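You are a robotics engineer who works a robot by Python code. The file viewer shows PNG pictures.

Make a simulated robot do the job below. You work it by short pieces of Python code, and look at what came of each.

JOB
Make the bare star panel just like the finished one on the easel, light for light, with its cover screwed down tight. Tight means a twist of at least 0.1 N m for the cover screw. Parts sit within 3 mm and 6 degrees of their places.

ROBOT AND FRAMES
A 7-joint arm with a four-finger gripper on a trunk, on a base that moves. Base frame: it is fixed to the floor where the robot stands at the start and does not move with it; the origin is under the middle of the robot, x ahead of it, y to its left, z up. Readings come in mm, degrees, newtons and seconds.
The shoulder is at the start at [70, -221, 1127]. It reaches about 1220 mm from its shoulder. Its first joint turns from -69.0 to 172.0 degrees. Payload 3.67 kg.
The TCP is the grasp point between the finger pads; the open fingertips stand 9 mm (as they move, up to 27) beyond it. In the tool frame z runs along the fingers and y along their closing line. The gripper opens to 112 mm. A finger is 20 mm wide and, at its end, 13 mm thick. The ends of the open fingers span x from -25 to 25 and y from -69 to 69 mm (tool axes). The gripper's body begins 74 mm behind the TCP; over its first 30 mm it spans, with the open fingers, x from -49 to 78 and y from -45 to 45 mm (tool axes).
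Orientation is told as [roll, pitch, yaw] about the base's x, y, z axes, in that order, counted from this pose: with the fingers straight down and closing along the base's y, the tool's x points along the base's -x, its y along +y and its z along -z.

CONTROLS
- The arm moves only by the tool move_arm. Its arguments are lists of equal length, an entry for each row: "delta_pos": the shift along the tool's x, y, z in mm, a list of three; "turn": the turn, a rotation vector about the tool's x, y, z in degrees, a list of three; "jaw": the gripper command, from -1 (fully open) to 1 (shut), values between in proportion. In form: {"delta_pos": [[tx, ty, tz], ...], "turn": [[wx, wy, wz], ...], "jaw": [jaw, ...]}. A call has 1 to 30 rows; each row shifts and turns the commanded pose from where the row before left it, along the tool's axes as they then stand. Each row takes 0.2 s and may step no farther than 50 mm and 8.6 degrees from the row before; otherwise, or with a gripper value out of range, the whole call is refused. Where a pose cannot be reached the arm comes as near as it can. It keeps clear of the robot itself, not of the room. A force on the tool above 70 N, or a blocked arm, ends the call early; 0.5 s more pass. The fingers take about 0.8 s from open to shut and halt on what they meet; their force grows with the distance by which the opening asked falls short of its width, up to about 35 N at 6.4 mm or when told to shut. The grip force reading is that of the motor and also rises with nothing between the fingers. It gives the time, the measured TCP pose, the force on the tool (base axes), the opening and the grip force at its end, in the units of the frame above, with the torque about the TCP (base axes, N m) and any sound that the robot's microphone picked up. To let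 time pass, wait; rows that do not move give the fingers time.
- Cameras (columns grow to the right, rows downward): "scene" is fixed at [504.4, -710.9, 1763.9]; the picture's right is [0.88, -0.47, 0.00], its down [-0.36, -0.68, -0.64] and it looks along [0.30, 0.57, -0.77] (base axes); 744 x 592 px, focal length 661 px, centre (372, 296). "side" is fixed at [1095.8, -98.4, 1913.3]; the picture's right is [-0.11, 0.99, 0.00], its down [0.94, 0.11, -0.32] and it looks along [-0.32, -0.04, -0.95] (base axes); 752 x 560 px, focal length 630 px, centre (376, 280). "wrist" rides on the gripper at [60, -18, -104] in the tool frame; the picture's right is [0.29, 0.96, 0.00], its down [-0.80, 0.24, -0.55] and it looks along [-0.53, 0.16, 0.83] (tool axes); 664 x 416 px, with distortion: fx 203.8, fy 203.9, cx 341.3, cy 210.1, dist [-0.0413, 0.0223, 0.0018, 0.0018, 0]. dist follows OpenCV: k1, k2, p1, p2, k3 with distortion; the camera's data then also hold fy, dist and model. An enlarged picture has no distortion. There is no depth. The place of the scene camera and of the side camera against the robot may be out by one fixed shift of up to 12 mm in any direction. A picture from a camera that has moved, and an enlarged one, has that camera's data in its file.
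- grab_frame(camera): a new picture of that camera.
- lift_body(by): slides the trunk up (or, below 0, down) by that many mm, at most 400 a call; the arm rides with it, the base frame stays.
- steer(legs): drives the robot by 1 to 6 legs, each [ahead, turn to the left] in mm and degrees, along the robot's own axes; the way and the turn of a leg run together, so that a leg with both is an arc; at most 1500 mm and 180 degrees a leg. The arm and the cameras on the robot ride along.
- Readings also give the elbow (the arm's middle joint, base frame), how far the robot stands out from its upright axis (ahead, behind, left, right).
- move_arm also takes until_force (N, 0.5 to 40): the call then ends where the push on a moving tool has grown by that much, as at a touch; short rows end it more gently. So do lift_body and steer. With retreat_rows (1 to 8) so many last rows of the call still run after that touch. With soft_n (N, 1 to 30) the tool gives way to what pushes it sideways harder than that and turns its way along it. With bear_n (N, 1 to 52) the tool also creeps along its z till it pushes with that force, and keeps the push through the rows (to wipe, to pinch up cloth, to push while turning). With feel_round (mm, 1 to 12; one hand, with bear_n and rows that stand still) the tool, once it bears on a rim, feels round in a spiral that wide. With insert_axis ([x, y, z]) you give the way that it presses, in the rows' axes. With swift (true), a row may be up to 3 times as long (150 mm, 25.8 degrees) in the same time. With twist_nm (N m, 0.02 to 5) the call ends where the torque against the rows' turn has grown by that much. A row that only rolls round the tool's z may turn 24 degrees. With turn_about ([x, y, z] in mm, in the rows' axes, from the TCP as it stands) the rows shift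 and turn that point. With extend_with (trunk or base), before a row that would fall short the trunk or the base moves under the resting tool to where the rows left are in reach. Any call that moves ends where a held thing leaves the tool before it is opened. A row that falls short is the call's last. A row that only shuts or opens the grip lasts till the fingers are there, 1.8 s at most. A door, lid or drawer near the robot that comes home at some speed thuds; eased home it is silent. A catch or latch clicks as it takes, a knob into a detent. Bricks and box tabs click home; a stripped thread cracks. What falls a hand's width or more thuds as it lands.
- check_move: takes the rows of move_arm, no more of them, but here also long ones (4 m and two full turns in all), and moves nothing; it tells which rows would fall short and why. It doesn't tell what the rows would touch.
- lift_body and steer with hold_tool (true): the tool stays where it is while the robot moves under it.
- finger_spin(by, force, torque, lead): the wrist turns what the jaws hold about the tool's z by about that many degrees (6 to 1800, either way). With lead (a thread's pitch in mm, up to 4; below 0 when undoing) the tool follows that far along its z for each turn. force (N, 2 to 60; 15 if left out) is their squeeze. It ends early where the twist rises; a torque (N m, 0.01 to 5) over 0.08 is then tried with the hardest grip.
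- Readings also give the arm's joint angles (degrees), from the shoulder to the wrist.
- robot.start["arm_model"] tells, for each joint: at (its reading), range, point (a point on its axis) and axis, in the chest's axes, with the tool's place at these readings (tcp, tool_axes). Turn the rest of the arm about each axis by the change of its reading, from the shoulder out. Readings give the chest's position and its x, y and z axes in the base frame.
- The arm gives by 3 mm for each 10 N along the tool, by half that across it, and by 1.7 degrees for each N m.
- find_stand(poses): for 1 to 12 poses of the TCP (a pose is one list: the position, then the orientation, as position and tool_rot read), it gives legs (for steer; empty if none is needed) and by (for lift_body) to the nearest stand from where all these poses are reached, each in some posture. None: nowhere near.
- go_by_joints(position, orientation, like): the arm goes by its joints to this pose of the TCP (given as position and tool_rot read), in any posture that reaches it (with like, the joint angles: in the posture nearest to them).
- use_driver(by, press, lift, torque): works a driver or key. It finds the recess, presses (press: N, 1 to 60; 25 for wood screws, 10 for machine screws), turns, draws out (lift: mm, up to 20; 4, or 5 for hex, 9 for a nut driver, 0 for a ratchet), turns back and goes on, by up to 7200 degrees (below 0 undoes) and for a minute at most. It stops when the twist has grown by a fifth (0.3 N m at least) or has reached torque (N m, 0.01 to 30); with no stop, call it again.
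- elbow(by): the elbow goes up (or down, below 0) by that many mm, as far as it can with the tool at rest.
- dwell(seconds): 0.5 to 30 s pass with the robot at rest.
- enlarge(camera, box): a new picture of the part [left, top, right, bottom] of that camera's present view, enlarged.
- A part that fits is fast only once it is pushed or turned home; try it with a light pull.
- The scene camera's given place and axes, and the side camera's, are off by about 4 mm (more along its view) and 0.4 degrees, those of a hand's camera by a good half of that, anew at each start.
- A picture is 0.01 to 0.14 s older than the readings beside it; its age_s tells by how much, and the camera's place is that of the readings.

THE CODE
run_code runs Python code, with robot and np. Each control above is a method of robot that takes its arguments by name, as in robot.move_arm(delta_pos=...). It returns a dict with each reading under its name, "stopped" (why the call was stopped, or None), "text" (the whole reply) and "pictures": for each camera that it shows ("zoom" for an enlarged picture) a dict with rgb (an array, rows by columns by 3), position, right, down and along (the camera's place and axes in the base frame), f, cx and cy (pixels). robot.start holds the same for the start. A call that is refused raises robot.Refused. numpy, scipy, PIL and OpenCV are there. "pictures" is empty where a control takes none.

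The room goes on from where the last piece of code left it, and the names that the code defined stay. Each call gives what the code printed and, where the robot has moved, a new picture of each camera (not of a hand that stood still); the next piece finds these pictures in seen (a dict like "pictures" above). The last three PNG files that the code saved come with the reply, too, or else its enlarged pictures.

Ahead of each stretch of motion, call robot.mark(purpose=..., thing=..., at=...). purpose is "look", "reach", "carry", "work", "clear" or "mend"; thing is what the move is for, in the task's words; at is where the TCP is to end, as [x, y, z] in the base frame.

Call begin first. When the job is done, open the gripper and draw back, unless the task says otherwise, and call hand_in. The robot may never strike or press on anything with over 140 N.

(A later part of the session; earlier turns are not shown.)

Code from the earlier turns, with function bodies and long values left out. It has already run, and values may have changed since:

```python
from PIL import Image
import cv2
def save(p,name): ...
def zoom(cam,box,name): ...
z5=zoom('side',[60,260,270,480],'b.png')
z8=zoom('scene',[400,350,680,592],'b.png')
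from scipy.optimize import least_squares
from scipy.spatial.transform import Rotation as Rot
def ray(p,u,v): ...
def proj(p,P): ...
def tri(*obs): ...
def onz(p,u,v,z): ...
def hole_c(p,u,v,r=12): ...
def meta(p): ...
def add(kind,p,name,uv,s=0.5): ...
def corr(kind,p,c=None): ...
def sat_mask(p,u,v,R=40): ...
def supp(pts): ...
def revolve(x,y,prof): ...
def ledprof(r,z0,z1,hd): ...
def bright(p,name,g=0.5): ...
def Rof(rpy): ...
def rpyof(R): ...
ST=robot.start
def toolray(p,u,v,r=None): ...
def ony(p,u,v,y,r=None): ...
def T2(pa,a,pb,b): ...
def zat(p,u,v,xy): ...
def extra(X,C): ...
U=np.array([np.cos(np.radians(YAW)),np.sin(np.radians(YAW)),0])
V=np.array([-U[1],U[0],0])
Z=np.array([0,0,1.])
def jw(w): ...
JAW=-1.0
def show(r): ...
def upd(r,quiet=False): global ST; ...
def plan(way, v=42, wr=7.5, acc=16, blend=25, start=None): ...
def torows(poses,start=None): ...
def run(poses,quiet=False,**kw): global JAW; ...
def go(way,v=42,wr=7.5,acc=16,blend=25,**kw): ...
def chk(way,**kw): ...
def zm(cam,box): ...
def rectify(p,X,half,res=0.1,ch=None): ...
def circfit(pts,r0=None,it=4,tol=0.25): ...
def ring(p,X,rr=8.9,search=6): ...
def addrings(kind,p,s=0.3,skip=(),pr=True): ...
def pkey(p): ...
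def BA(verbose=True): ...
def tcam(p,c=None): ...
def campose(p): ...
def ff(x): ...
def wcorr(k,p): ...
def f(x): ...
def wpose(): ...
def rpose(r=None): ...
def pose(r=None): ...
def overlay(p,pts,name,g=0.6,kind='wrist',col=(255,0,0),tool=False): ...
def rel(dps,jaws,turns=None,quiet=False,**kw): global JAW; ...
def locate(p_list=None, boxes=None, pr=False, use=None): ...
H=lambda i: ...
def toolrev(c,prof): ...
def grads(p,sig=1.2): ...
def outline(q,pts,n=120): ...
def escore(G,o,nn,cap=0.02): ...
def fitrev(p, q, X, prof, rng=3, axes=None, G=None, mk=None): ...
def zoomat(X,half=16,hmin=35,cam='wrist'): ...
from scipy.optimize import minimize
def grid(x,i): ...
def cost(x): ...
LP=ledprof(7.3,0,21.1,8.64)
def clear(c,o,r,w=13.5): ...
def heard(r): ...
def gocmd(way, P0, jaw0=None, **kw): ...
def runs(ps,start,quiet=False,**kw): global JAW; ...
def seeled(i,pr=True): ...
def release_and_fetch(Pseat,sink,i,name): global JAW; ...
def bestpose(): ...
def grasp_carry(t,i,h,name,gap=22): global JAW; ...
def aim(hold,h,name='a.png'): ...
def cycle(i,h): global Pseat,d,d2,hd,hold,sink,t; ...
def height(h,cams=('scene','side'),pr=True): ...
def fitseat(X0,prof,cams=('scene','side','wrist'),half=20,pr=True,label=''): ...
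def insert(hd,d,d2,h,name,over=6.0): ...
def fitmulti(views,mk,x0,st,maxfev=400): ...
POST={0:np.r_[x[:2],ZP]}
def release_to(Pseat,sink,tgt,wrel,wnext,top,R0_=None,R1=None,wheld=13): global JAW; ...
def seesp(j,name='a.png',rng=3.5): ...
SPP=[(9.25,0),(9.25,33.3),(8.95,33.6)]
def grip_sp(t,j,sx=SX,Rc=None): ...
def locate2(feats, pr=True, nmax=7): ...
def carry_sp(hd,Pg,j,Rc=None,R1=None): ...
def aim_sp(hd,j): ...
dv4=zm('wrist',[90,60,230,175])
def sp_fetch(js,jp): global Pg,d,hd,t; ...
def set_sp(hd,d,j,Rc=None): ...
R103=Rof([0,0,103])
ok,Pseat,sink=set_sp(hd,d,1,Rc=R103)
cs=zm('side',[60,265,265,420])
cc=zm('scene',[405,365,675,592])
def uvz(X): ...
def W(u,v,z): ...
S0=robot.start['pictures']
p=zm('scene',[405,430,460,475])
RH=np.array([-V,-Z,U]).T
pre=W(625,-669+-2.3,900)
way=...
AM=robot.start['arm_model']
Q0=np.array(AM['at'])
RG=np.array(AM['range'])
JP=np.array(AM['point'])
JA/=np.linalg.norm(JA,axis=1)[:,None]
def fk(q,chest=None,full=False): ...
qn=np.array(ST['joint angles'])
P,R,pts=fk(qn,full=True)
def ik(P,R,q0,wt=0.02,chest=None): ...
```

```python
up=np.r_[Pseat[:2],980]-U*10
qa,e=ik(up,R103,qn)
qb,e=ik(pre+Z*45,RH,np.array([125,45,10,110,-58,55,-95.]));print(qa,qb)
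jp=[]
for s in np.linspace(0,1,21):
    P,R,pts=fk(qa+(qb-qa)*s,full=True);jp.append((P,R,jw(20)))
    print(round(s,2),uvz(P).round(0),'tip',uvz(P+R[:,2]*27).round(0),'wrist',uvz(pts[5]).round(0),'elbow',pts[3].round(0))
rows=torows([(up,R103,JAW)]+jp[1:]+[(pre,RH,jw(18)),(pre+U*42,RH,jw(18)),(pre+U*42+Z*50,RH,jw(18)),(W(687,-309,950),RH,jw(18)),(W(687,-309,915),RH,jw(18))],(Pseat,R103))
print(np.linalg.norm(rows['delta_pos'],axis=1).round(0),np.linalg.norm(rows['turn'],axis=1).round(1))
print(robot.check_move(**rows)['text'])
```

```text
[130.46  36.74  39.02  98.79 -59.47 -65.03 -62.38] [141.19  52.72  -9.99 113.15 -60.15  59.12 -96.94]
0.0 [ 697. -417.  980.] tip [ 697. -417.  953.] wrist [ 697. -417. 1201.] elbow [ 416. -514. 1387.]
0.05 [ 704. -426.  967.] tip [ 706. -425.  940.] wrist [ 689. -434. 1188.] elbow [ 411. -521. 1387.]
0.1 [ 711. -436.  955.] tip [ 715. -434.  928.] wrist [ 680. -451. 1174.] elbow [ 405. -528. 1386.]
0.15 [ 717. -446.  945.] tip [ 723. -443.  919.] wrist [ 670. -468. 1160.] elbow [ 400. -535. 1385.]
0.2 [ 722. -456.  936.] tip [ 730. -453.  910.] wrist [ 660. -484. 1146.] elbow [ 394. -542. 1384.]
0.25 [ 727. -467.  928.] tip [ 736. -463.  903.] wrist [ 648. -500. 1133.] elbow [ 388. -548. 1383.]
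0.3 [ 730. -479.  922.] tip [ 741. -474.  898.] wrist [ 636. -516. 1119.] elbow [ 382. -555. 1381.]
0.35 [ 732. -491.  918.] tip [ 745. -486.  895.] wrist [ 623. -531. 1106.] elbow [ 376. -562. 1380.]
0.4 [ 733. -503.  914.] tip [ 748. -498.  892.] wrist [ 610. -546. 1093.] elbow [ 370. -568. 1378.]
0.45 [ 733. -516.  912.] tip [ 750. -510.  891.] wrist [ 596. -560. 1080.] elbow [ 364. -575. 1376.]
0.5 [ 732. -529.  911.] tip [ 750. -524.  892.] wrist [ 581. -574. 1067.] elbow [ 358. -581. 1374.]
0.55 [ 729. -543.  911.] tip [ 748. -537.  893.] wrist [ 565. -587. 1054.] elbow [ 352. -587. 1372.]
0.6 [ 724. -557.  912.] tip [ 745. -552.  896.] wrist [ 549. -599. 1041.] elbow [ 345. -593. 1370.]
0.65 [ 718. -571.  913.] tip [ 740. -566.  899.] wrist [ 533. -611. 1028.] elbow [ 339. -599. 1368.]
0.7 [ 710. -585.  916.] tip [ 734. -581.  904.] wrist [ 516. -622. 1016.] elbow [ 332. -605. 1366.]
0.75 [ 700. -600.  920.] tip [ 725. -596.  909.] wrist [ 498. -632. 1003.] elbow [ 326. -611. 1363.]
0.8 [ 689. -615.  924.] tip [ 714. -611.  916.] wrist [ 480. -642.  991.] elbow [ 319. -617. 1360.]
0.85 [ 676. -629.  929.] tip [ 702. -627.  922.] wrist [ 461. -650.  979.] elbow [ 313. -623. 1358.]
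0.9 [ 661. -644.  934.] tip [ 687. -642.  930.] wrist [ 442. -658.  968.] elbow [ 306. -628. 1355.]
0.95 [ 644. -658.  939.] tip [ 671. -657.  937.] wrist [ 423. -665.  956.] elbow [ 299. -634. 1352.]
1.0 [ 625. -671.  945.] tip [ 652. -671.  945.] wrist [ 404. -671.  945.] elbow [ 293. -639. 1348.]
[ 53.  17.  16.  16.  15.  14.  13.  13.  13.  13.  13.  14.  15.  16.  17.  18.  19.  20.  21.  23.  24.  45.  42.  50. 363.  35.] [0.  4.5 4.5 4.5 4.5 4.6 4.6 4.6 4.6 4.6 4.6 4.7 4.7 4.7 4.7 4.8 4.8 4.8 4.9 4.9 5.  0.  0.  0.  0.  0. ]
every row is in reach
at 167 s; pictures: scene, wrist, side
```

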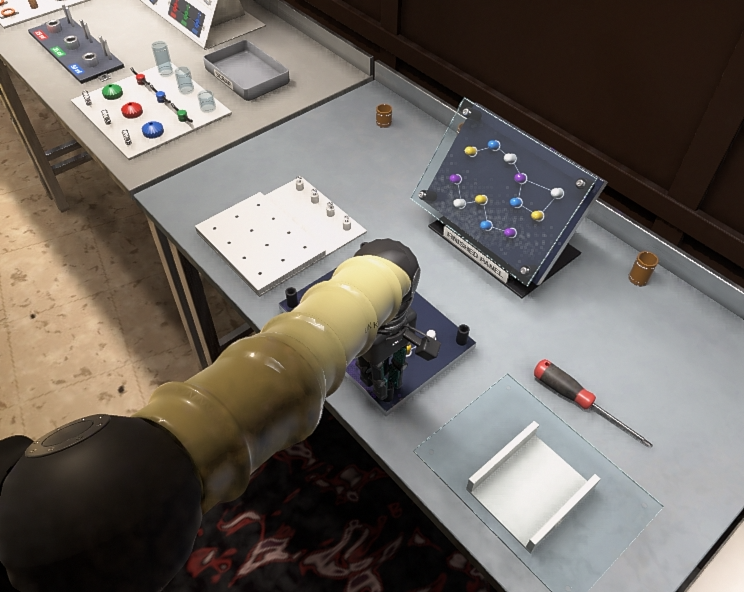

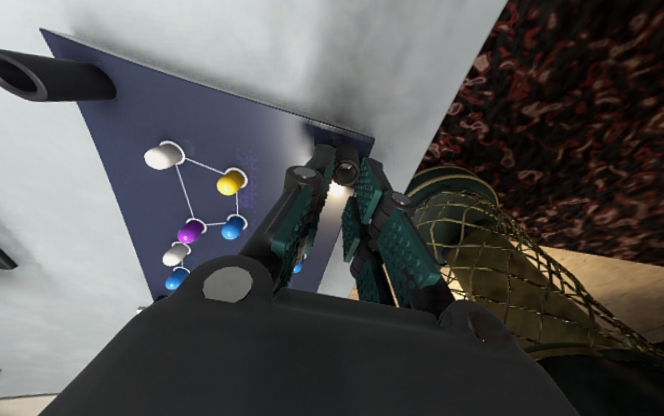

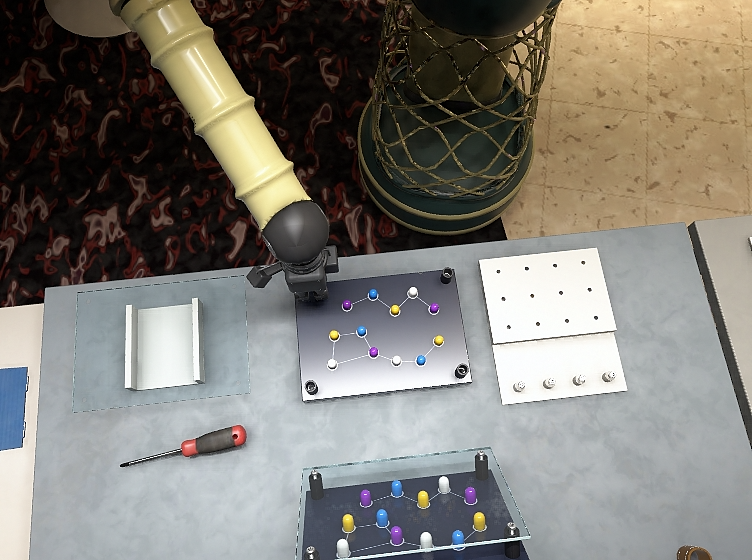

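```python
def jpath(qa,qb,Pfun,ss,Ra,Rb):
    out=[];qs=[]
    for s in ss:
        ql=qa+(qb-qa)*s;P=Pfun(s)
        f=lambda x:np.r_[fk(np.r_[x,ql[4:]])[0]-P,.05*(x-ql[:4])]
        x=least_squares(f,ql[:4]).x;q=np.r_[x,ql[4:]];R=fk(q)[1]
        if s>=1-1e-9:R=Rb
        out.append((P,R));qs.append(q)
    return out,qs
def bez(pts,s):
    p=[np.array(a,float) for a in pts]
    while len(p)>1: p=[a+(b-a)*s for a,b in zip(p[:-1],p[1:])]
    return p[0]
up=np.r_[Pseat[:2],962];qa,e=ik(up,R103,qn)
end=pre+Z*28;qb,e=ik(end,RH,qb)
n=16;ss=(np.arange(1,n+1))/n
pp,qs=jpath(qa,qb,lambda s:bez([up,up+Z*60-U*10,end+Z*110+V*60-U*10,end],s),ss,R103,RH)
P0=Pseat-Z*sink
ps=[(P0+Z*sink*.7,R103,jw(18)),(Pseat+Z*1,R103,jw(29)),(Pseat+Z*2,R103,jw(29)),(Pseat+Z*12,R103,jw(29)),(up,R103,jw(29))]
ps+=[(P,R,jw(29-11*min(1,max(0,(k-2)/8)))) for k,(P,R) in enumerate(pp)]+[(pre+Z*11,RH,jw(18)),(pre+Z*2,RH,jw(18)),(pre,RH,jw(18))]
for (P,R),q in zip(pp,qs): print(uvz(P).round(0),'tip',uvz(P+R[:,2]*27).round(0),q.round(0))
rows=torows(ps,(P0,R103));print(np.linalg.norm(rows['delta_pos'],axis=1).round(0),np.linalg.norm(rows['turn'],axis=1).round(1))
print(robot.check_move(**rows)['text'])
```

```text
[ 705. -419.  973.] tip [ 708. -418.  946.] [132.  38.  36. 101. -60. -56. -65.]
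[ 700. -426.  982.] tip [ 706. -423.  956.] [135.  41.  33. 104. -60. -48. -67.]
[ 695. -435.  991.] tip [ 704. -431.  965.] [139.  43.  30. 107. -60. -41. -69.]
[ 689. -448.  997.] tip [ 700. -443.  974.] [142.  46.  26. 110. -60. -33. -71.]
[ 682. -464. 1003.] tip [ 696. -457.  981.] [145.  48.  22. 112. -60. -25. -73.]
[ 674. -482. 1007.] tip [ 691. -475.  987.] [148.  50.  17. 114. -60. -17. -76.]
[ 666. -501. 1009.] tip [ 685. -494.  991.] [151.  52.  12. 116. -60. -10. -78.]
[ 659. -522. 1009.] tip [ 679. -515.  993.] [154.  52.   6. 117. -60.  -2. -80.]
[ 651. -543. 1007.] tip [ 673. -537.  993.] [156.  52.   1. 118. -60.   6. -82.]
[ 644. -565. 1003.] tip [ 667. -559.  990.] [157.  52.  -3. 119. -60.  14. -84.]
[ 638. -586.  997.] tip [ 662. -581.  986.] [156.  52.  -6. 119. -60.  21. -87.]
[ 632. -606.  988.] tip [ 658. -603.  980.] [155.  53.  -9. 118. -60.  29. -89.]
[ 628. -626.  977.] tip [ 654. -623.  971.] [153.  55. -10. 118. -60.  37. -91.]
[ 625. -643.  964.] tip [ 652. -642.  960.] [149.  56. -10. 116. -60.  45. -93.]
[ 624. -659.  947.] tip [ 651. -658.  946.] [144.  55.  -9. 115. -60.  52. -95.]
[ 625. -671.  928.] tip [ 652. -671.  928.] [139.  53.  -9. 112. -60.  60. -97.]
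[ 2.  2.  1. 10. 22. 11. 12. 14. 16. 18. 20. 21. 22. 23. 23. 23. 23. 23. 22. 22. 23. 17.  9.  2.] [0.  0.  0.  0.  0.  7.5 7.4 7.2 7.1 6.9 6.6 6.1 5.6 5.3 5.3 5.4 5.6 5.7 5.5 5.1 5.3 0.  0.  0. ]
would fall short: row 18, 19, 20, 21 (row 18: joint 5 at its end (1 is at the shoulder); short by 10.0 mm and 3.0 degrees; another posture of the arm reaches the last pose; with extend_with the robot looks for a place from which the rows are in reach)
at 167 s; pictures: scene, wrist, side
```

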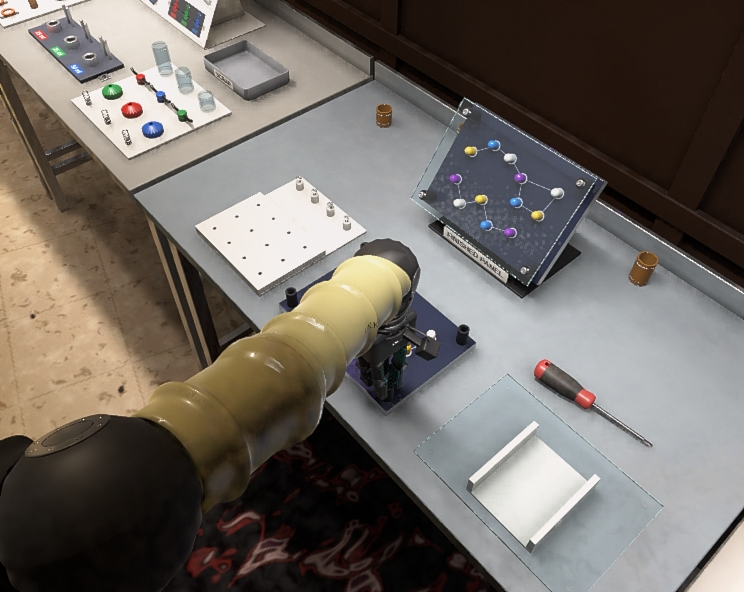

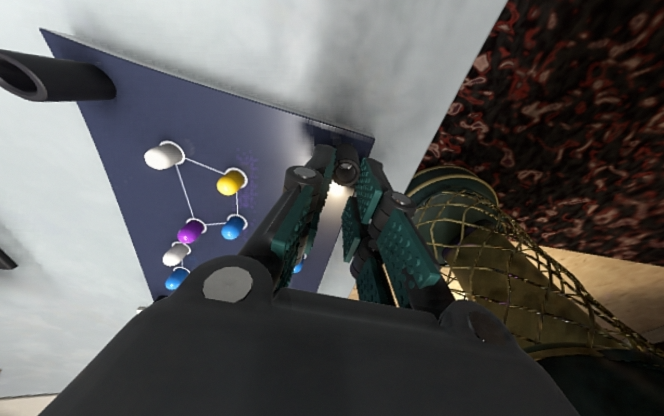

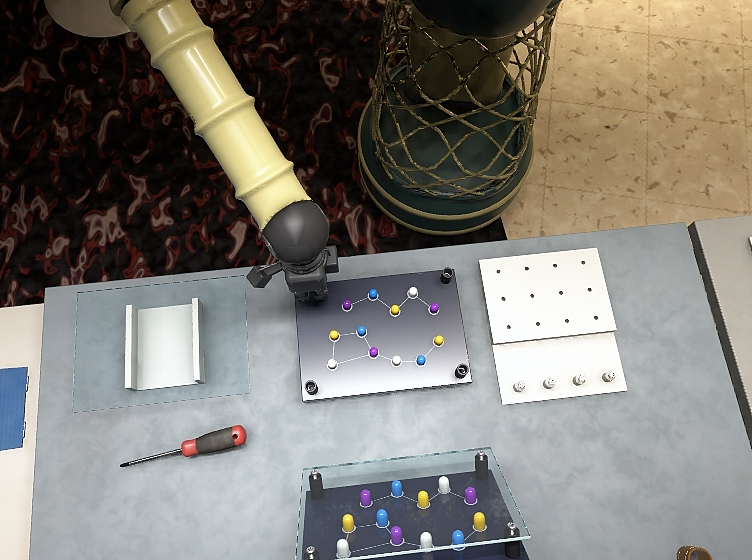

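```python
def variant(sw,n=16):
    # sw: pull of joint 3 (elbow swing) along the way
    out=[]
    for s in (np.arange(1,n+1))/n:
        ql=qa+(qb-qa)*s;P=bez([up,up+Z*60-U*10,end+Z*100+V*60-U*10,end],s)
        qt=ql[:4]+np.array([0,0,sw,0])*np.sin(np.pi*s)
        f=lambda x:np.r_[fk(np.r_[x,ql[4:]])[0]-P,np.array([.01,.01,.3,.01])*(x-qt)]
        x=least_squares(f,ql[:4]).x;q=np.r_[x,ql[4:]];R=fk(q)[1] if s<1 else RH
        out.append((P,R))
    ps=[(P0+Z*sink*.7,R103,jw(18)),(Pseat+Z*1,R103,jw(29)),(Pseat+Z*2,R103,jw(29)),(Pseat+Z*12,R103,jw(29)),(up,R103,jw(29))]
    ps+=[(P,R,jw(29-11*min(1,max(0,(k-2)/8)))) for k,(P,R) in enumerate(out)]+[(pre+Z*11,RH,jw(18)),(pre+Z*2,RH,jw(18)),(pre,RH,jw(18))]
    return ps
for sw in (-16,-8,0,4,8,12,16,20,26):
    ps=variant(sw);rows=torows(ps,(P0,R103))
    print(sw,np.linalg.norm(rows['turn'],axis=1).max().round(1),robot.check_move(**rows)['text'][:110])
save(cs,'a.png')
```

```text
-16 9.4 would fall short: row 18, 19, 20, 21, 22, 23, 24 (row 18: joint 5 at its end (1 is at the shoulder); short by 
-8 8.7 would fall short: row 17, 18, 19, 20, 21, 22, 23, 24 (row 17: joint 5 at its end (1 is at the shoulder); short
0 8.8 would fall short: row 17, 18, 19, 20, 21, 22, 23, 24 (row 17: joint 3, 5 at its end (1 is at the shoulder); sh
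4 9.1 would fall short: row 16, 17, 18, 19, 20, 21, 22, 23, 24 (row 16: joint 5 at its end (1 is at the shoulder); s
8 10.0 would fall short: row 16, 17, 18, 19, 20, 21, 22, 23, 24 (row 16: joint 3, 5 at its end (1 is at the shoulder)
12 10.9 would fall short: row 16, 17, 18, 19, 20, 21, 22, 23, 24 (row 16: joint 3, 5 at its end (1 is at the shoulder)
16 11.8 every row is in reach
20 12.6 every row is in reach
26 13.9 every row is in reach
at 167 s; pictures: scene, wrist, side, a.png
```

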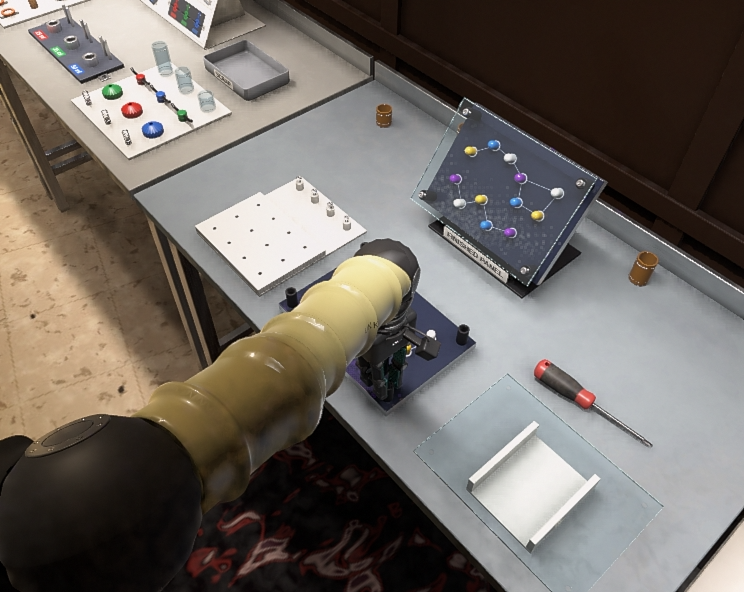

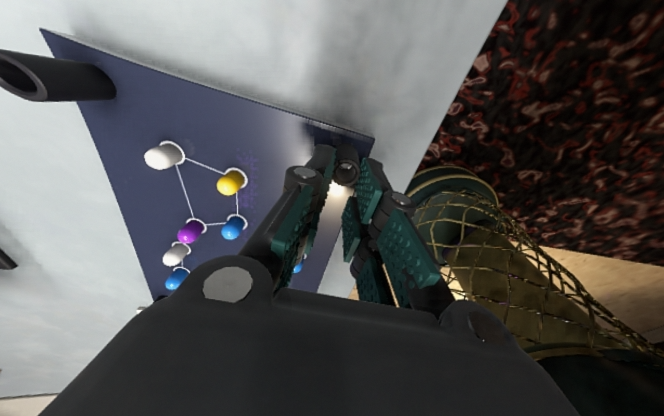

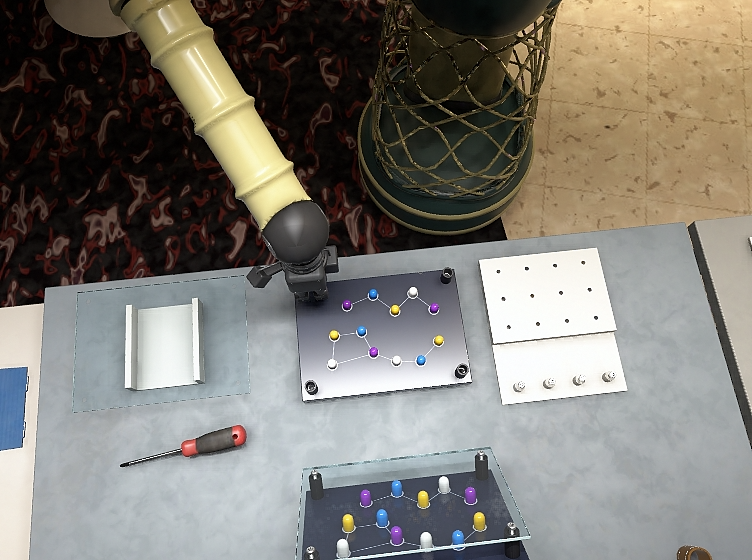

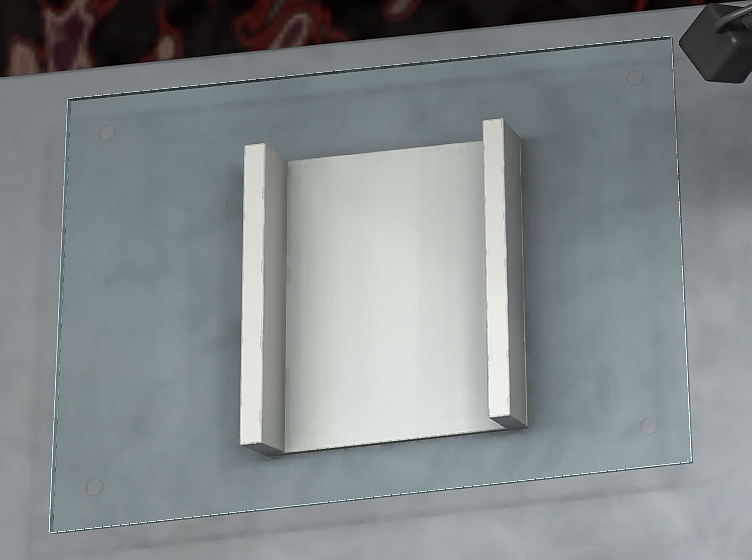

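```python
def resample(poses,start,n,v=42,wr=7.5):
    Ps=[start[0]]+[p[0] for p in poses];Rs=[start[1]]+[p[1] for p in poses]
    w=[Rot.from_matrix(a.T@b).as_rotvec() for a,b in zip(Rs[:-1],Rs[1:])]
    L=[max(np.linalg.norm(b-a)/v,np.degrees(np.linalg.norm(x))/wr) for a,b,x in zip(Ps[:-1],Ps[1:],w)]
    S=np.r_[0,np.cumsum(L)];out=[]
    for s in np.arange(1,n+1)/n*S[-1]:
        i=min(np.searchsorted(S,s,side='right')-1,len(L)-1);t=(s-S[i])/L[i]
        out.append((Ps[i]+t*(Ps[i+1]-Ps[i]),Rs[i]@Rot.from_rotvec(w[i]*t).as_matrix()))
    return out
def variant2(sw):
    ps=variant(sw,40);mid=resample(ps[5:-3],ps[4],18)
    return ps[:5]+[(P,R,jw(29-11*min(1,max(0,(k-3)/8)))) for k,(P,R) in enumerate(mid)]+ps[-3:]
for sw in (17,20,23):
    ps=variant2(sw);rows=torows(ps,(P0,R103))
    print(sw,np.linalg.norm(rows['turn'],axis=1).max().round(1),robot.check_move(**rows)['text'][:110])
ps=variant2(20);rows=torows(ps,(P0,R103))
assert robot.check_move(**rows)['text'].startswith('every')
print([uvz(p[0]).round(0).tolist() for p in ps[4:]])
robot.mark(purpose='reach',thing='cover',at=(pre+U*42).tolist())
r=runs(ps,(P0,R103));print(r['joint angles'],r['elbow'])
P,R=pose();print(uvz(P),np.degrees(Rot.from_matrix(RH.T@R).as_rotvec()))
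p=zm('wrist',[250,100,450,260]);bright(p,'a.png',.6)
p=zoomat(P+U*20,70,cam='scene');bright(p,'b.png',.6)
p=zoomat(P+U*20,70,cam='side');bright(p,'c.png',.6)
```

```text
17 7.5 every row is in reach
20 7.7 every row is in reach
23 7.8 every row is in reach
[[707.0, -417.0, 962.0], [706.0, -418.0, 970.0], [703.0, -422.0, 977.0], [700.0, -427.0, 983.0], [696.0, -434.0, 989.0], [691.0, -443.0, 994.0], [686.0, -454.0, 998.0], [680.0, -468.0, 1002.0], [673.0, -484.0, 1004.0], [666.0, -502.0, 1005.0], [658.0, -523.0, 1005.0], [650.0, -545.0, 1002.0], [642.0, -570.0, 997.0], [635.0, -596.0, 988.0], [629.0, -622.0, 975.0], [625.0, -642.0, 962.0], [624.0, -655.0, 949.0], [624.0, -664.0, 939.0], [625.0, -671.0, 928.0], [625.0, -671.0, 911.0], [625.0, -671.0, 902.0], [625.0, -671.0, 900.0]]
t 172.7 P [ 759.3 -512.8  900.6] rot [-89.8   0.2 103.1] F [-0.3 -0.3  0.2] T [ 0.    0.   -0.03] w 17.5 g 0.0 stop None
[134.3, 70.9, 6.8, 111.2, -66.0, 44.9, -108.6] [220.2, -710.0, 1222.0]
[ 624.41 -670.06  900.73] [-0.14 -0.12 -0.2 ]
at 173 s; pictures: scene, wrist, side, a.png, b.png, c.png
```

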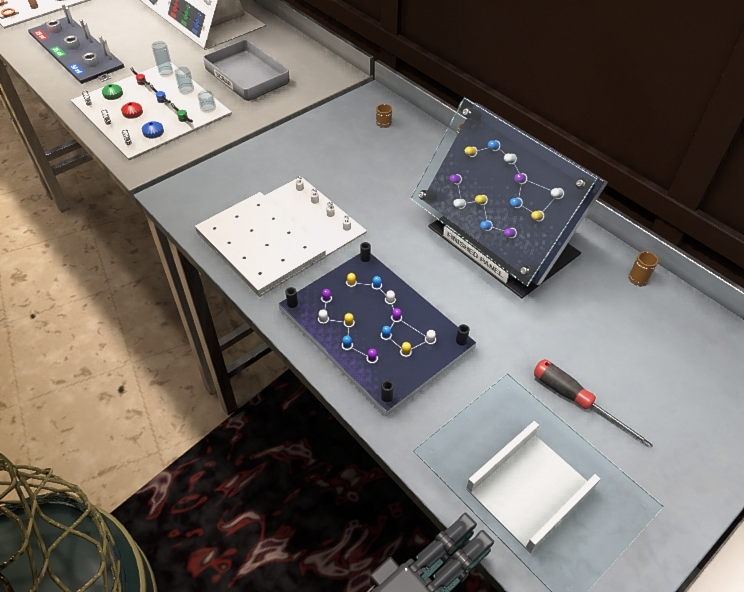

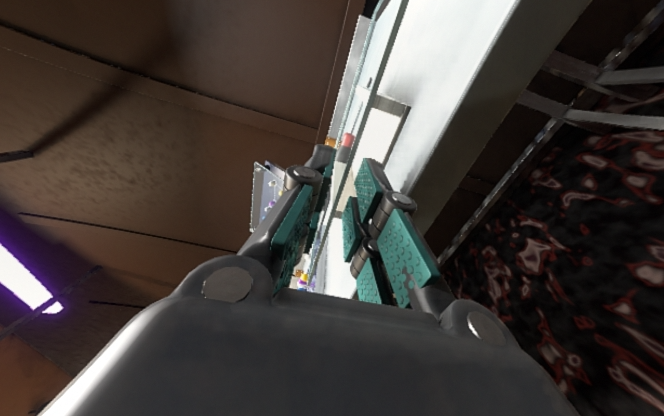

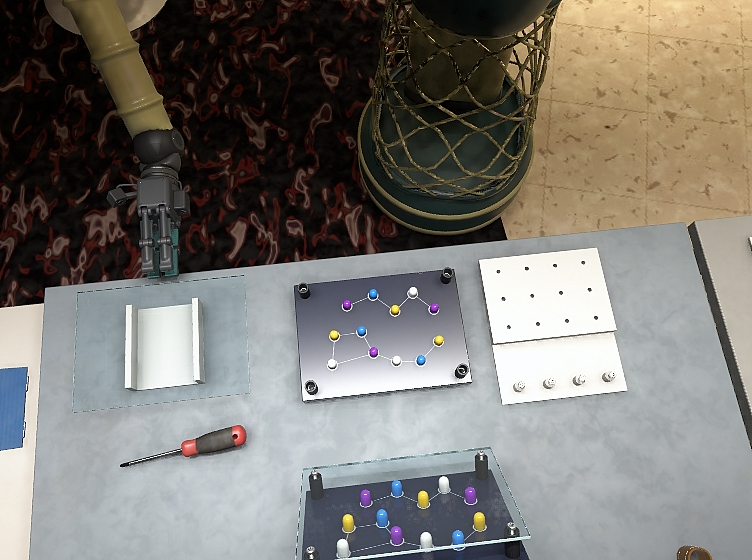

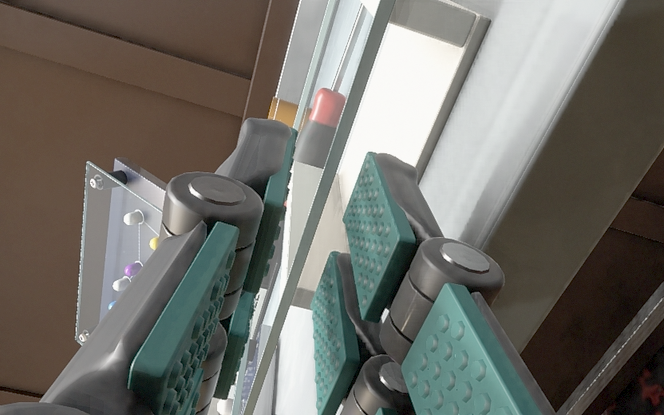

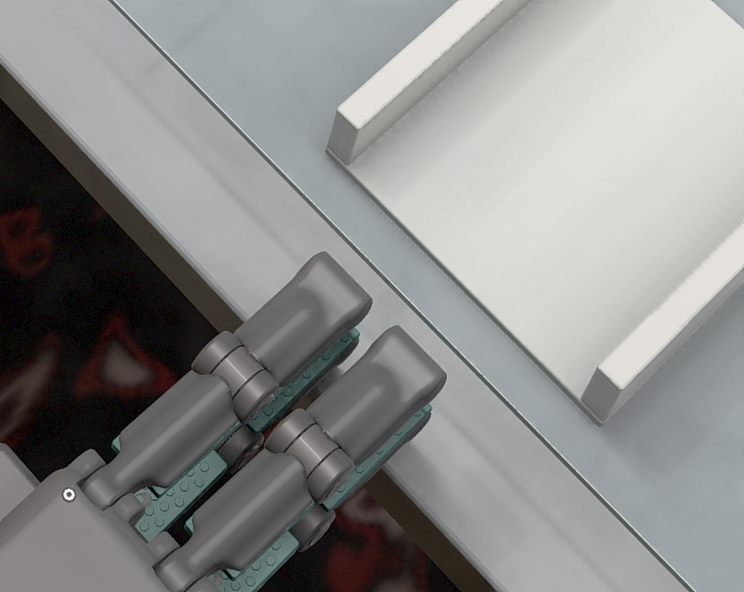

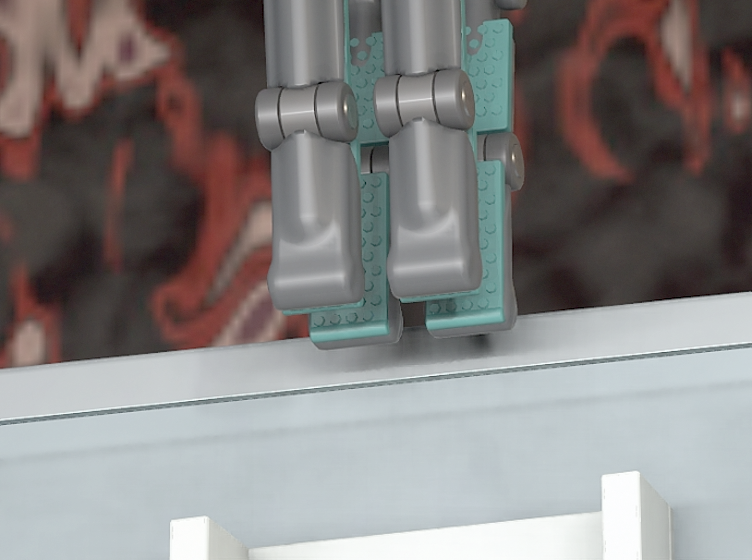

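```python
p=zm('wrist',[310,100,400,230]);q=corr('wrist',p);G=grads(p);P,R=pose()
zs=np.arange(892,908,.1);sc=[]
for z in zs:
    pts=np.array([W(669.1,v,z) for v in np.linspace(-700,-640,40)]);o=proj(q,pts);t_=o[-1]-o[0];nn=np.array([t_[1],-t_[0]])/np.linalg.norm(t_)
    sc.append(escore(G,o,np.tile(nn,(40,1))))
sc=np.array(sc);print([(round(zs[i],1),round(sc[i],2)) for i in range(1,len(zs)-1) if sc[i]>sc[i-1] and sc[i]>=sc[i+1] and sc[i]>.3],P[2],rpose()[0][2])
overlay(p,[np.array([W(669.1,v,z) for v in (-700,-640) for z in (897.5,900.5)])],'a.png')
for i in range(12): fitseat(H(i),LP,cams=('scene','side'),label=f'h{i}')
for j in range(4): fitseat(POST[j],SPP,cams=('scene','side'),half=26,label=f'sp{j}')
save(zm('scene',[270,240,490,420]),'b.png');save(zm('side',[285,255,485,415]),'c.png')
```

```text
[(np.float64(894.1), np.float64(0.9)), (np.float64(897.7), np.float64(0.87)), (np.float64(898.1), np.float64(0.77)), (np.float64(901.7), np.float64(0.38)), (np.float64(902.0), np.float64(0.39)), (np.float64(902.4), np.float64(0.39)), (np.float64(902.8), np.float64(0.38)), (np.float64(903.1), np.float64(0.37)), (np.float64(903.7), np.float64(0.4)), (np.float64(905.0), np.float64(0.62)), (np.float64(905.6), np.float64(0.63)), (np.float64(906.3), np.float64(0.67)), (np.float64(907.2), np.float64(0.59)), (np.float64(907.5), np.float64(0.6))] 900.7349539355158 900.6
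h0 dx dy dz tiltx tilty [ 0.27  0.16 -0.27 -0.7   0.32] 0.78
h1 dx dy dz tiltx tilty [ 0.15  0.11 -0.48 -0.8  -0.5 ] 0.79
h2 dx dy dz tiltx tilty [ 0.21  0.12 -0.41 -0.27 -0.25] 0.82
h3 dx dy dz tiltx tilty [ 0.3   0.22 -0.16 -1.06  0.  ] 0.77
h4 dx dy dz tiltx tilty [ 0.3   0.27 -0.27 -1.13  0.3 ] 0.77
h5 dx dy dz tiltx tilty [ 0.34  0.21 -0.29 -0.53  0.62] 0.82
h6 dx dy dz tiltx tilty [ 0.26  0.18 -0.43 -0.32 -0.76] 0.82
h7 dx dy dz tiltx tilty [ 0.31  0.24 -0.5   0.09 -0.36] 0.78
h8 dx dy dz tiltx tilty [ 0.33  0.23 -0.44 -0.24 -0.98] 0.8
h9 dx dy dz tiltx tilty [ 0.3   0.18 -0.4   0.06  0.04] 0.79
h10 dx dy dz tiltx tilty [ 0.35  0.22 -0.41 -0.64  0.97] 0.81
h11 dx dy dz tiltx tilty [ 0.32  0.26 -0.71  0.23  0.43] 0.77
sp0 dx dy dz tiltx tilty [-0.01  0.13  0.18  0.15 -0.39] 0.73
sp1 dx dy dz tiltx tilty [ 0.23  0.63 -0.63 -0.14 -0.04] 0.62
sp2 dx dy dz tiltx tilty [ 0.66  0.01 -0.34 -0.66  0.12] 0.77
sp3 dx dy dz tiltx tilty [ 0.68  0.33 -0.54  0.5   0.24] 0.75
at 173 s; pictures: a.png, b.png, c.png
```

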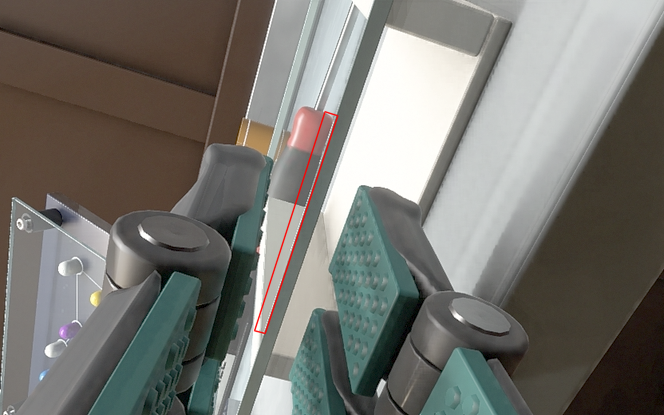

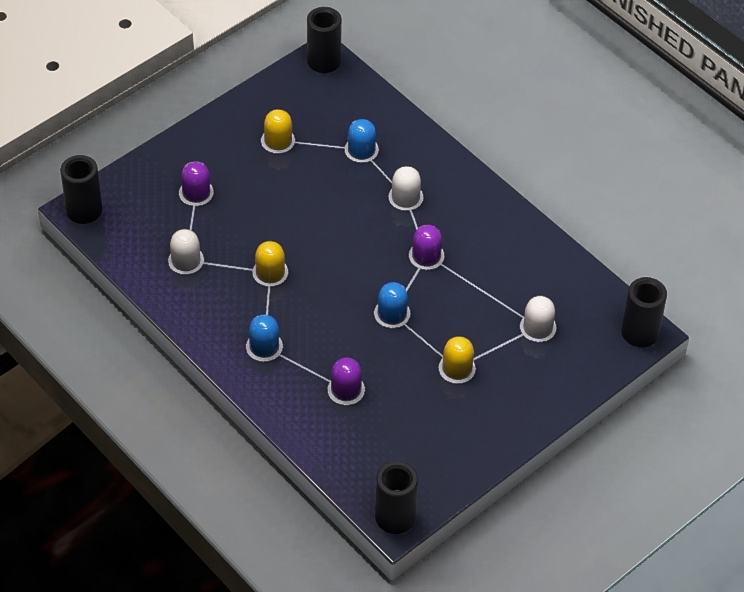

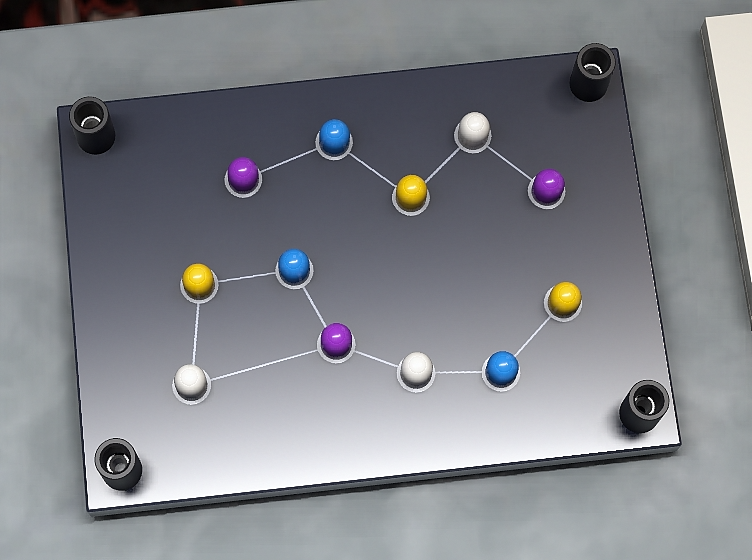

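```python
p=zm('wrist',[250,100,450,260]);q=corr('wrist',p)
def onU(q,u,v,u0):
    o,d=ray(q,u,v);return uvz(o+d*(u0-o@U)/(d@U))
for a in [(622,5),(490,240)]: print('table edge',onU(q,*a,638))
for a in [(490,18),(418,172)]: print('stand foot',onU(q,*a,697))
for a in [(393,0),(382,25)]: print('rail top',onU(q,*a,697))
qt=tcam(p)
def onx(q,u,v,x):
    o,d=ray(q,u,v);return o+d*(x-o[0])/d[0]
print('knuckle centre',onx(qt,466,255,24),'outer',onx(qt,504,272,23),'upper centre',onx(qt,214,189,24),'outer',onx(qt,165,190,23))
print('tips',onx(qt,368,153,22.4),onx(qt,297,131,22.4))
```

```text
table edge [ 638.   -738.73  855.41]
table edge [ 638.   -682.88  855.39]
stand foot [ 697.   -727.92  860.07]
stand foot [ 697.   -676.18  861.36]
rail top [ 697.   -723.83  890.15]
rail top [ 697.   -716.58  890.85]
knuckle centre [ 24.    22.65 -23.88] outer [ 23.    30.56 -24.46] upper centre [ 24.   -22.85 -24.91] outer [ 23.   -30.01 -27.88]
tips [22.4   9.31 23.28] [22.4  -9.31 23.98]
at 173 s; pictures: 750_zoom.png
```

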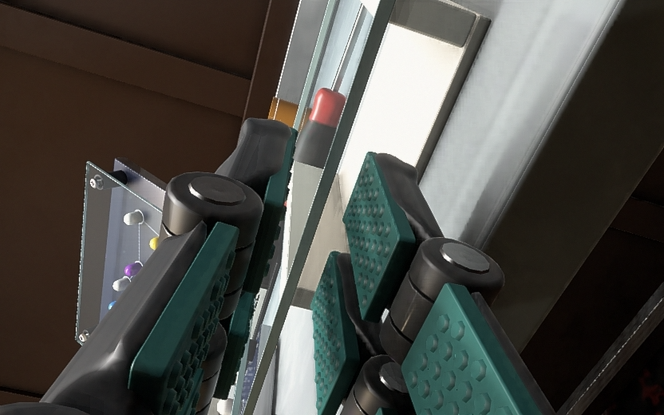

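```python
P,R=pose()
p=zoomat(P+U*20,70,cam='side');q=corr('side',p)
a=uvz(onz(q,349,336,894.5));b=uvz(onz(q,467,325,894.5));c_=uvz(onz(q,400,379,900.7));print(a,b,c_)
gap=c_[0]-(a[0]+b[0])/2;print('gap',gap,'centre V',(a[1]+b[1])/2)
adv=gap+23
dv_=-669-(a[1]+b[1])/2
robot.mark(purpose='reach',thing='cover',at=(P+U*adv-Z*4.8).tolist())
dps=[[-dv_*.7,3.4,4],[-dv_*.3,1.4,9],[0,0,(adv-13)*.5],[0,0,(adv-13)*.35],[0,0,(adv-13)*.15]]
r=rel(dps,[jw(16),jw(14),jw(13),jw(13),jw(13)])
p=zm('wrist',[310,100,400,230]);q=corr('wrist',p);G=grads(p);P,R=pose();bright(p,'a.png',.6)
print(uvz(P),np.degrees(Rot.from_matrix(RH.T@R).as_rotvec()))
p=zoomat(P+U*10,60,cam='side');bright(p,'c.png',.6)
```

```text
[ 653.64 -683.57  894.5 ] [ 653.98 -653.01  894.5 ] [ 669.26 -668.44  900.7 ]
gap 15.44946216049118 centre V -668.2899305888884
t 174.1 P [ 795.7 -504.4  896.4] rot [-89.9   0.  103.2] F [0.6 0.4 0.4] T [-0.01  0.02  0.  ] w 12.4 g 0.1 stop None
[ 661.67 -670.64  896.56] [-0.17 -0.15  0.07]
at 174 s; pictures: scene, wrist, side, a.png, c.png
```

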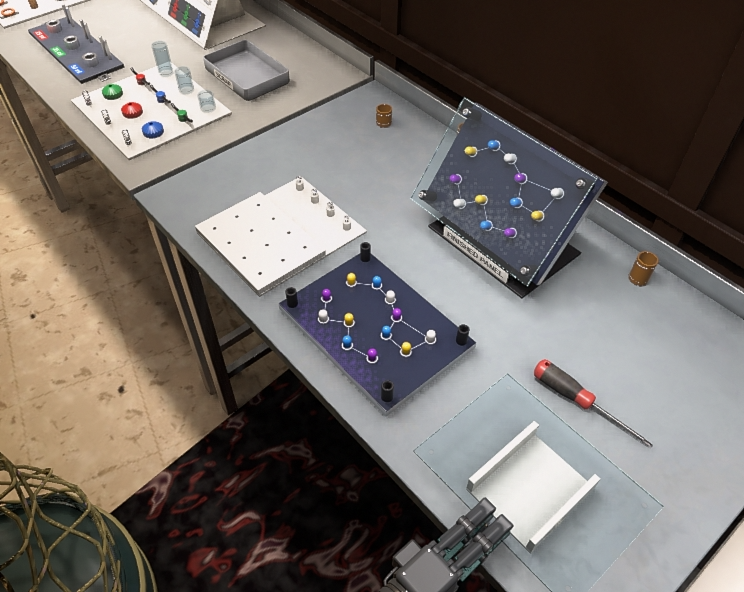

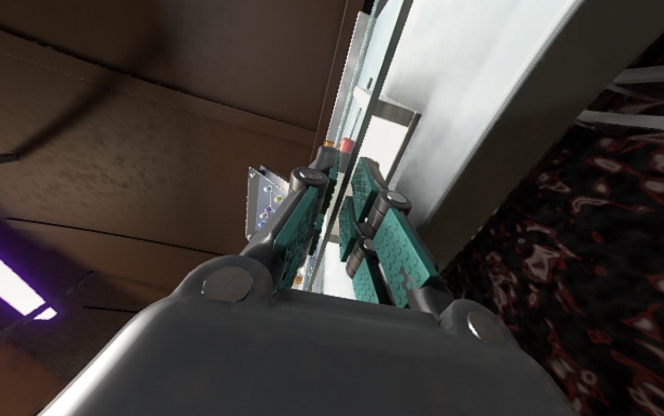

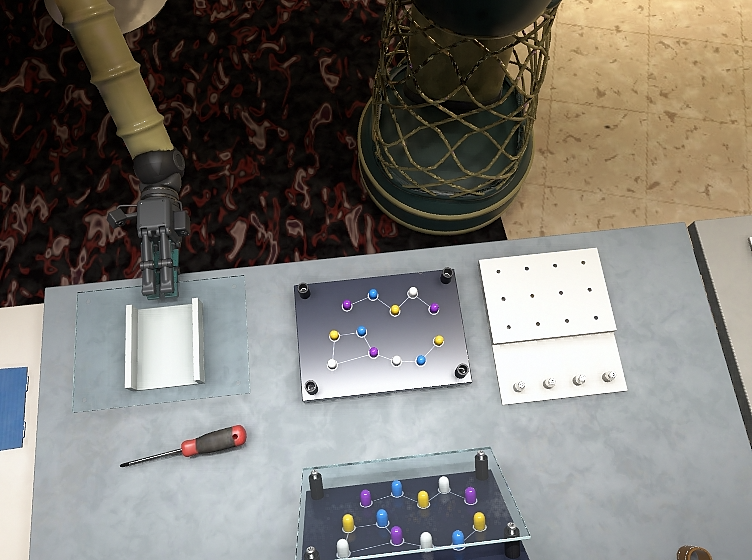

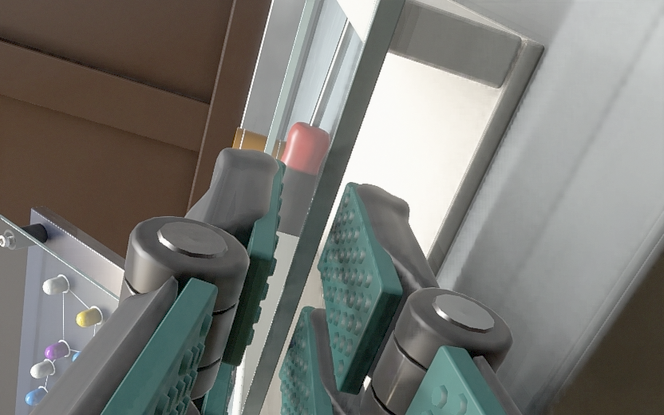

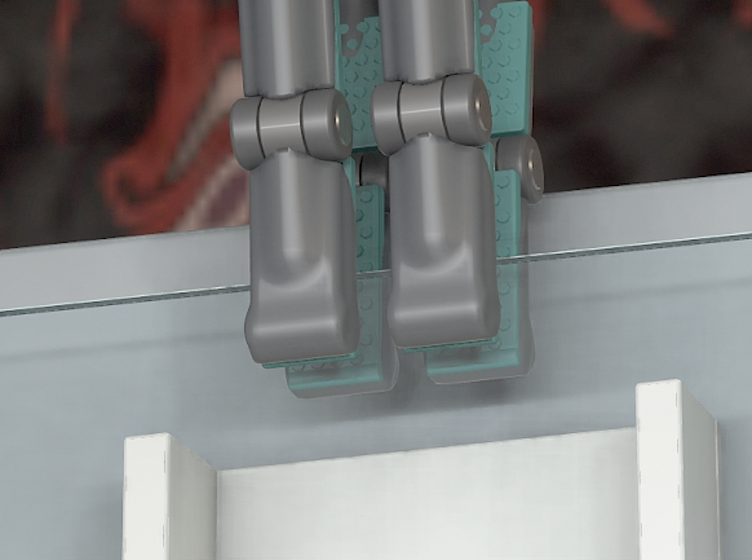

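```python
CT=3.6
def cover_edges(x,seg=32,n=14):
    # x: u,v,z(top) of the middle, rotations (deg) about U,V,Z ; returns per corner the points and directions of its edges
    Rc=Rot.from_rotvec(np.radians(x[3]*U+x[4]*V+x[5]*Z)).as_matrix();C=W(*x[:3]);out=[]
    for su,sv in ((-1,1),(-1,-1),(1,1),(1,-1)):
        c=su*100*U+sv*140*V;pts=[];ds=[]
        for dz in (0,-CT):
            for dd in (-su*U,-sv*V):
                for s in np.linspace(2,seg,n): pts.append(c+dd*s+dz*Z);ds.append(dd)
        out.append((C+np.array(pts)@Rc.T,np.array(ds)@Rc.T,C+Rc@c,C+Rc@(su*82*U+sv*122*V)))
    return out
def fitcover(x0,cams=('scene','side'),corners=(0,1,2,3),pr=True,name=None,free=(0,1,2,3,4,5),coarse=True):
    x0=np.array(x0,float);VG=[]
    for k,(pts,ds,c,h) in enumerate(cover_edges(x0)):
        if k not in corners: continue
        for cam in cams:
            u,v=proj(corr(cam,S0[cam]),c);Hh,Wd=S0[cam]['rgb'].shape[:2]
            if not(10<u<Wd-10 and 10<v<Hh-10): continue
            p=zoomat((c+h)/2,34,hmin=30,cam=cam);VG.append((k,cam,p,corr(cam,p)))
    def mkcost(sig):
        GG=[grads(p,sig) for _,_,p,_ in VG]
        def cost(y,ret=False):
            x=x0.copy();x[list(free)]=y;E=cover_edges(x);sc=[]
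            for (k,cam,p,q),G in zip(VG,GG):
                o=proj(q,E[k][0]);t_=proj(q,E[k][0]+E[k][1])-o;nn=np.c_[t_[:,1],-t_[:,0]]/np.linalg.norm(t_,axis=1)[:,None]
                sc.append(escore(G,o,nn,cap=.02/sig))
            return sc if ret else -np.mean(sc)
        return cost
    y=x0[list(free)];st=np.array([1,1,1.5,.5,.5,.3])[list(free)]
    for sig,k in ((7,2),(3.5,.8),(1.5,.3))[0 if coarse else 1:]:
        cost=mkcost(sig);best=None
        for tr in range(3):
            y0=y+(np.random.RandomState(tr).randn(len(y))*st*k*.6 if tr else 0)
            s=minimize(cost,y0,method='Nelder-Mead',options=dict(initial_simplex=np.vstack([y0,y0+np.diag(st*k)]),maxfev=450,xatol=.01,fatol=1e-4))
            if best is None or s.fun<best.fun: best=s
        y=best.x
    x=x0.copy();x[list(free)]=y
    if pr: print('cover',x,'scores',np.round(cost(y,True),2))
    if name:
        E=cover_edges(x,n=5);ims=[]
        for k,cam,p,q in VG:
            im=((p['rgb']/255.)**.7*255).astype(np.uint8).copy()
            for b in proj(q,E[k][0]): cv2.circle(im,(int(b[0]*16),int(b[1]*16)),24,(255,0,0),-1,cv2.LINE_AA,4)
            cv2.polylines(im,[(proj(q,revolve(*E[k][3][:2],[(3.6,E[k][3][2])]))*16).astype(np.int32)],True,(255,0,0),1,cv2.LINE_AA,4)
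            u,v=proj(q,(E[k][2]+E[k][3])/2);ims.append(cv2.getRectSubPix(im,(340,340),(float(u),float(v))))
        while len(ims)%4: ims.append(ims[0]*0)
        Image.fromarray(np.vstack([np.hstack(ims[i:i+4]) for i in range(0,len(ims),4)])).save(name)
    return x
xc=fitcover([769.1,-668.8,900.6,0,0,0],name='a.png')
r=rel([[0,.3,0],[0,0,0],[0,0,0]],[jw(7),1,1])
xc2=fitcover(xc,name='b.png',coarse=False)
p=zm('wrist',[310,100,400,230]);bright(p,'c.png',.6)
```

```text
cover [ 769.32 -668.96  900.18    0.08    0.01   -0.03] scores [0.88 0.83 0.75 0.86 0.83 0.79 0.77]
t 175.3 P [ 796.  -504.   896.5] rot [-89.9   0.  103.2] F [ 0.2 -0.4  1.7] T [-0.06 -0.06 -0.07] w 4.2 g 32.9 stop None
cover [ 768.72 -668.8   900.29    0.03    0.01   -0.01] scores [0.89 0.83 0.88 0.86 0.82 0.82 0.87]
at 175 s; pictures: scene, wrist, side, a.png, b.png, c.png
```

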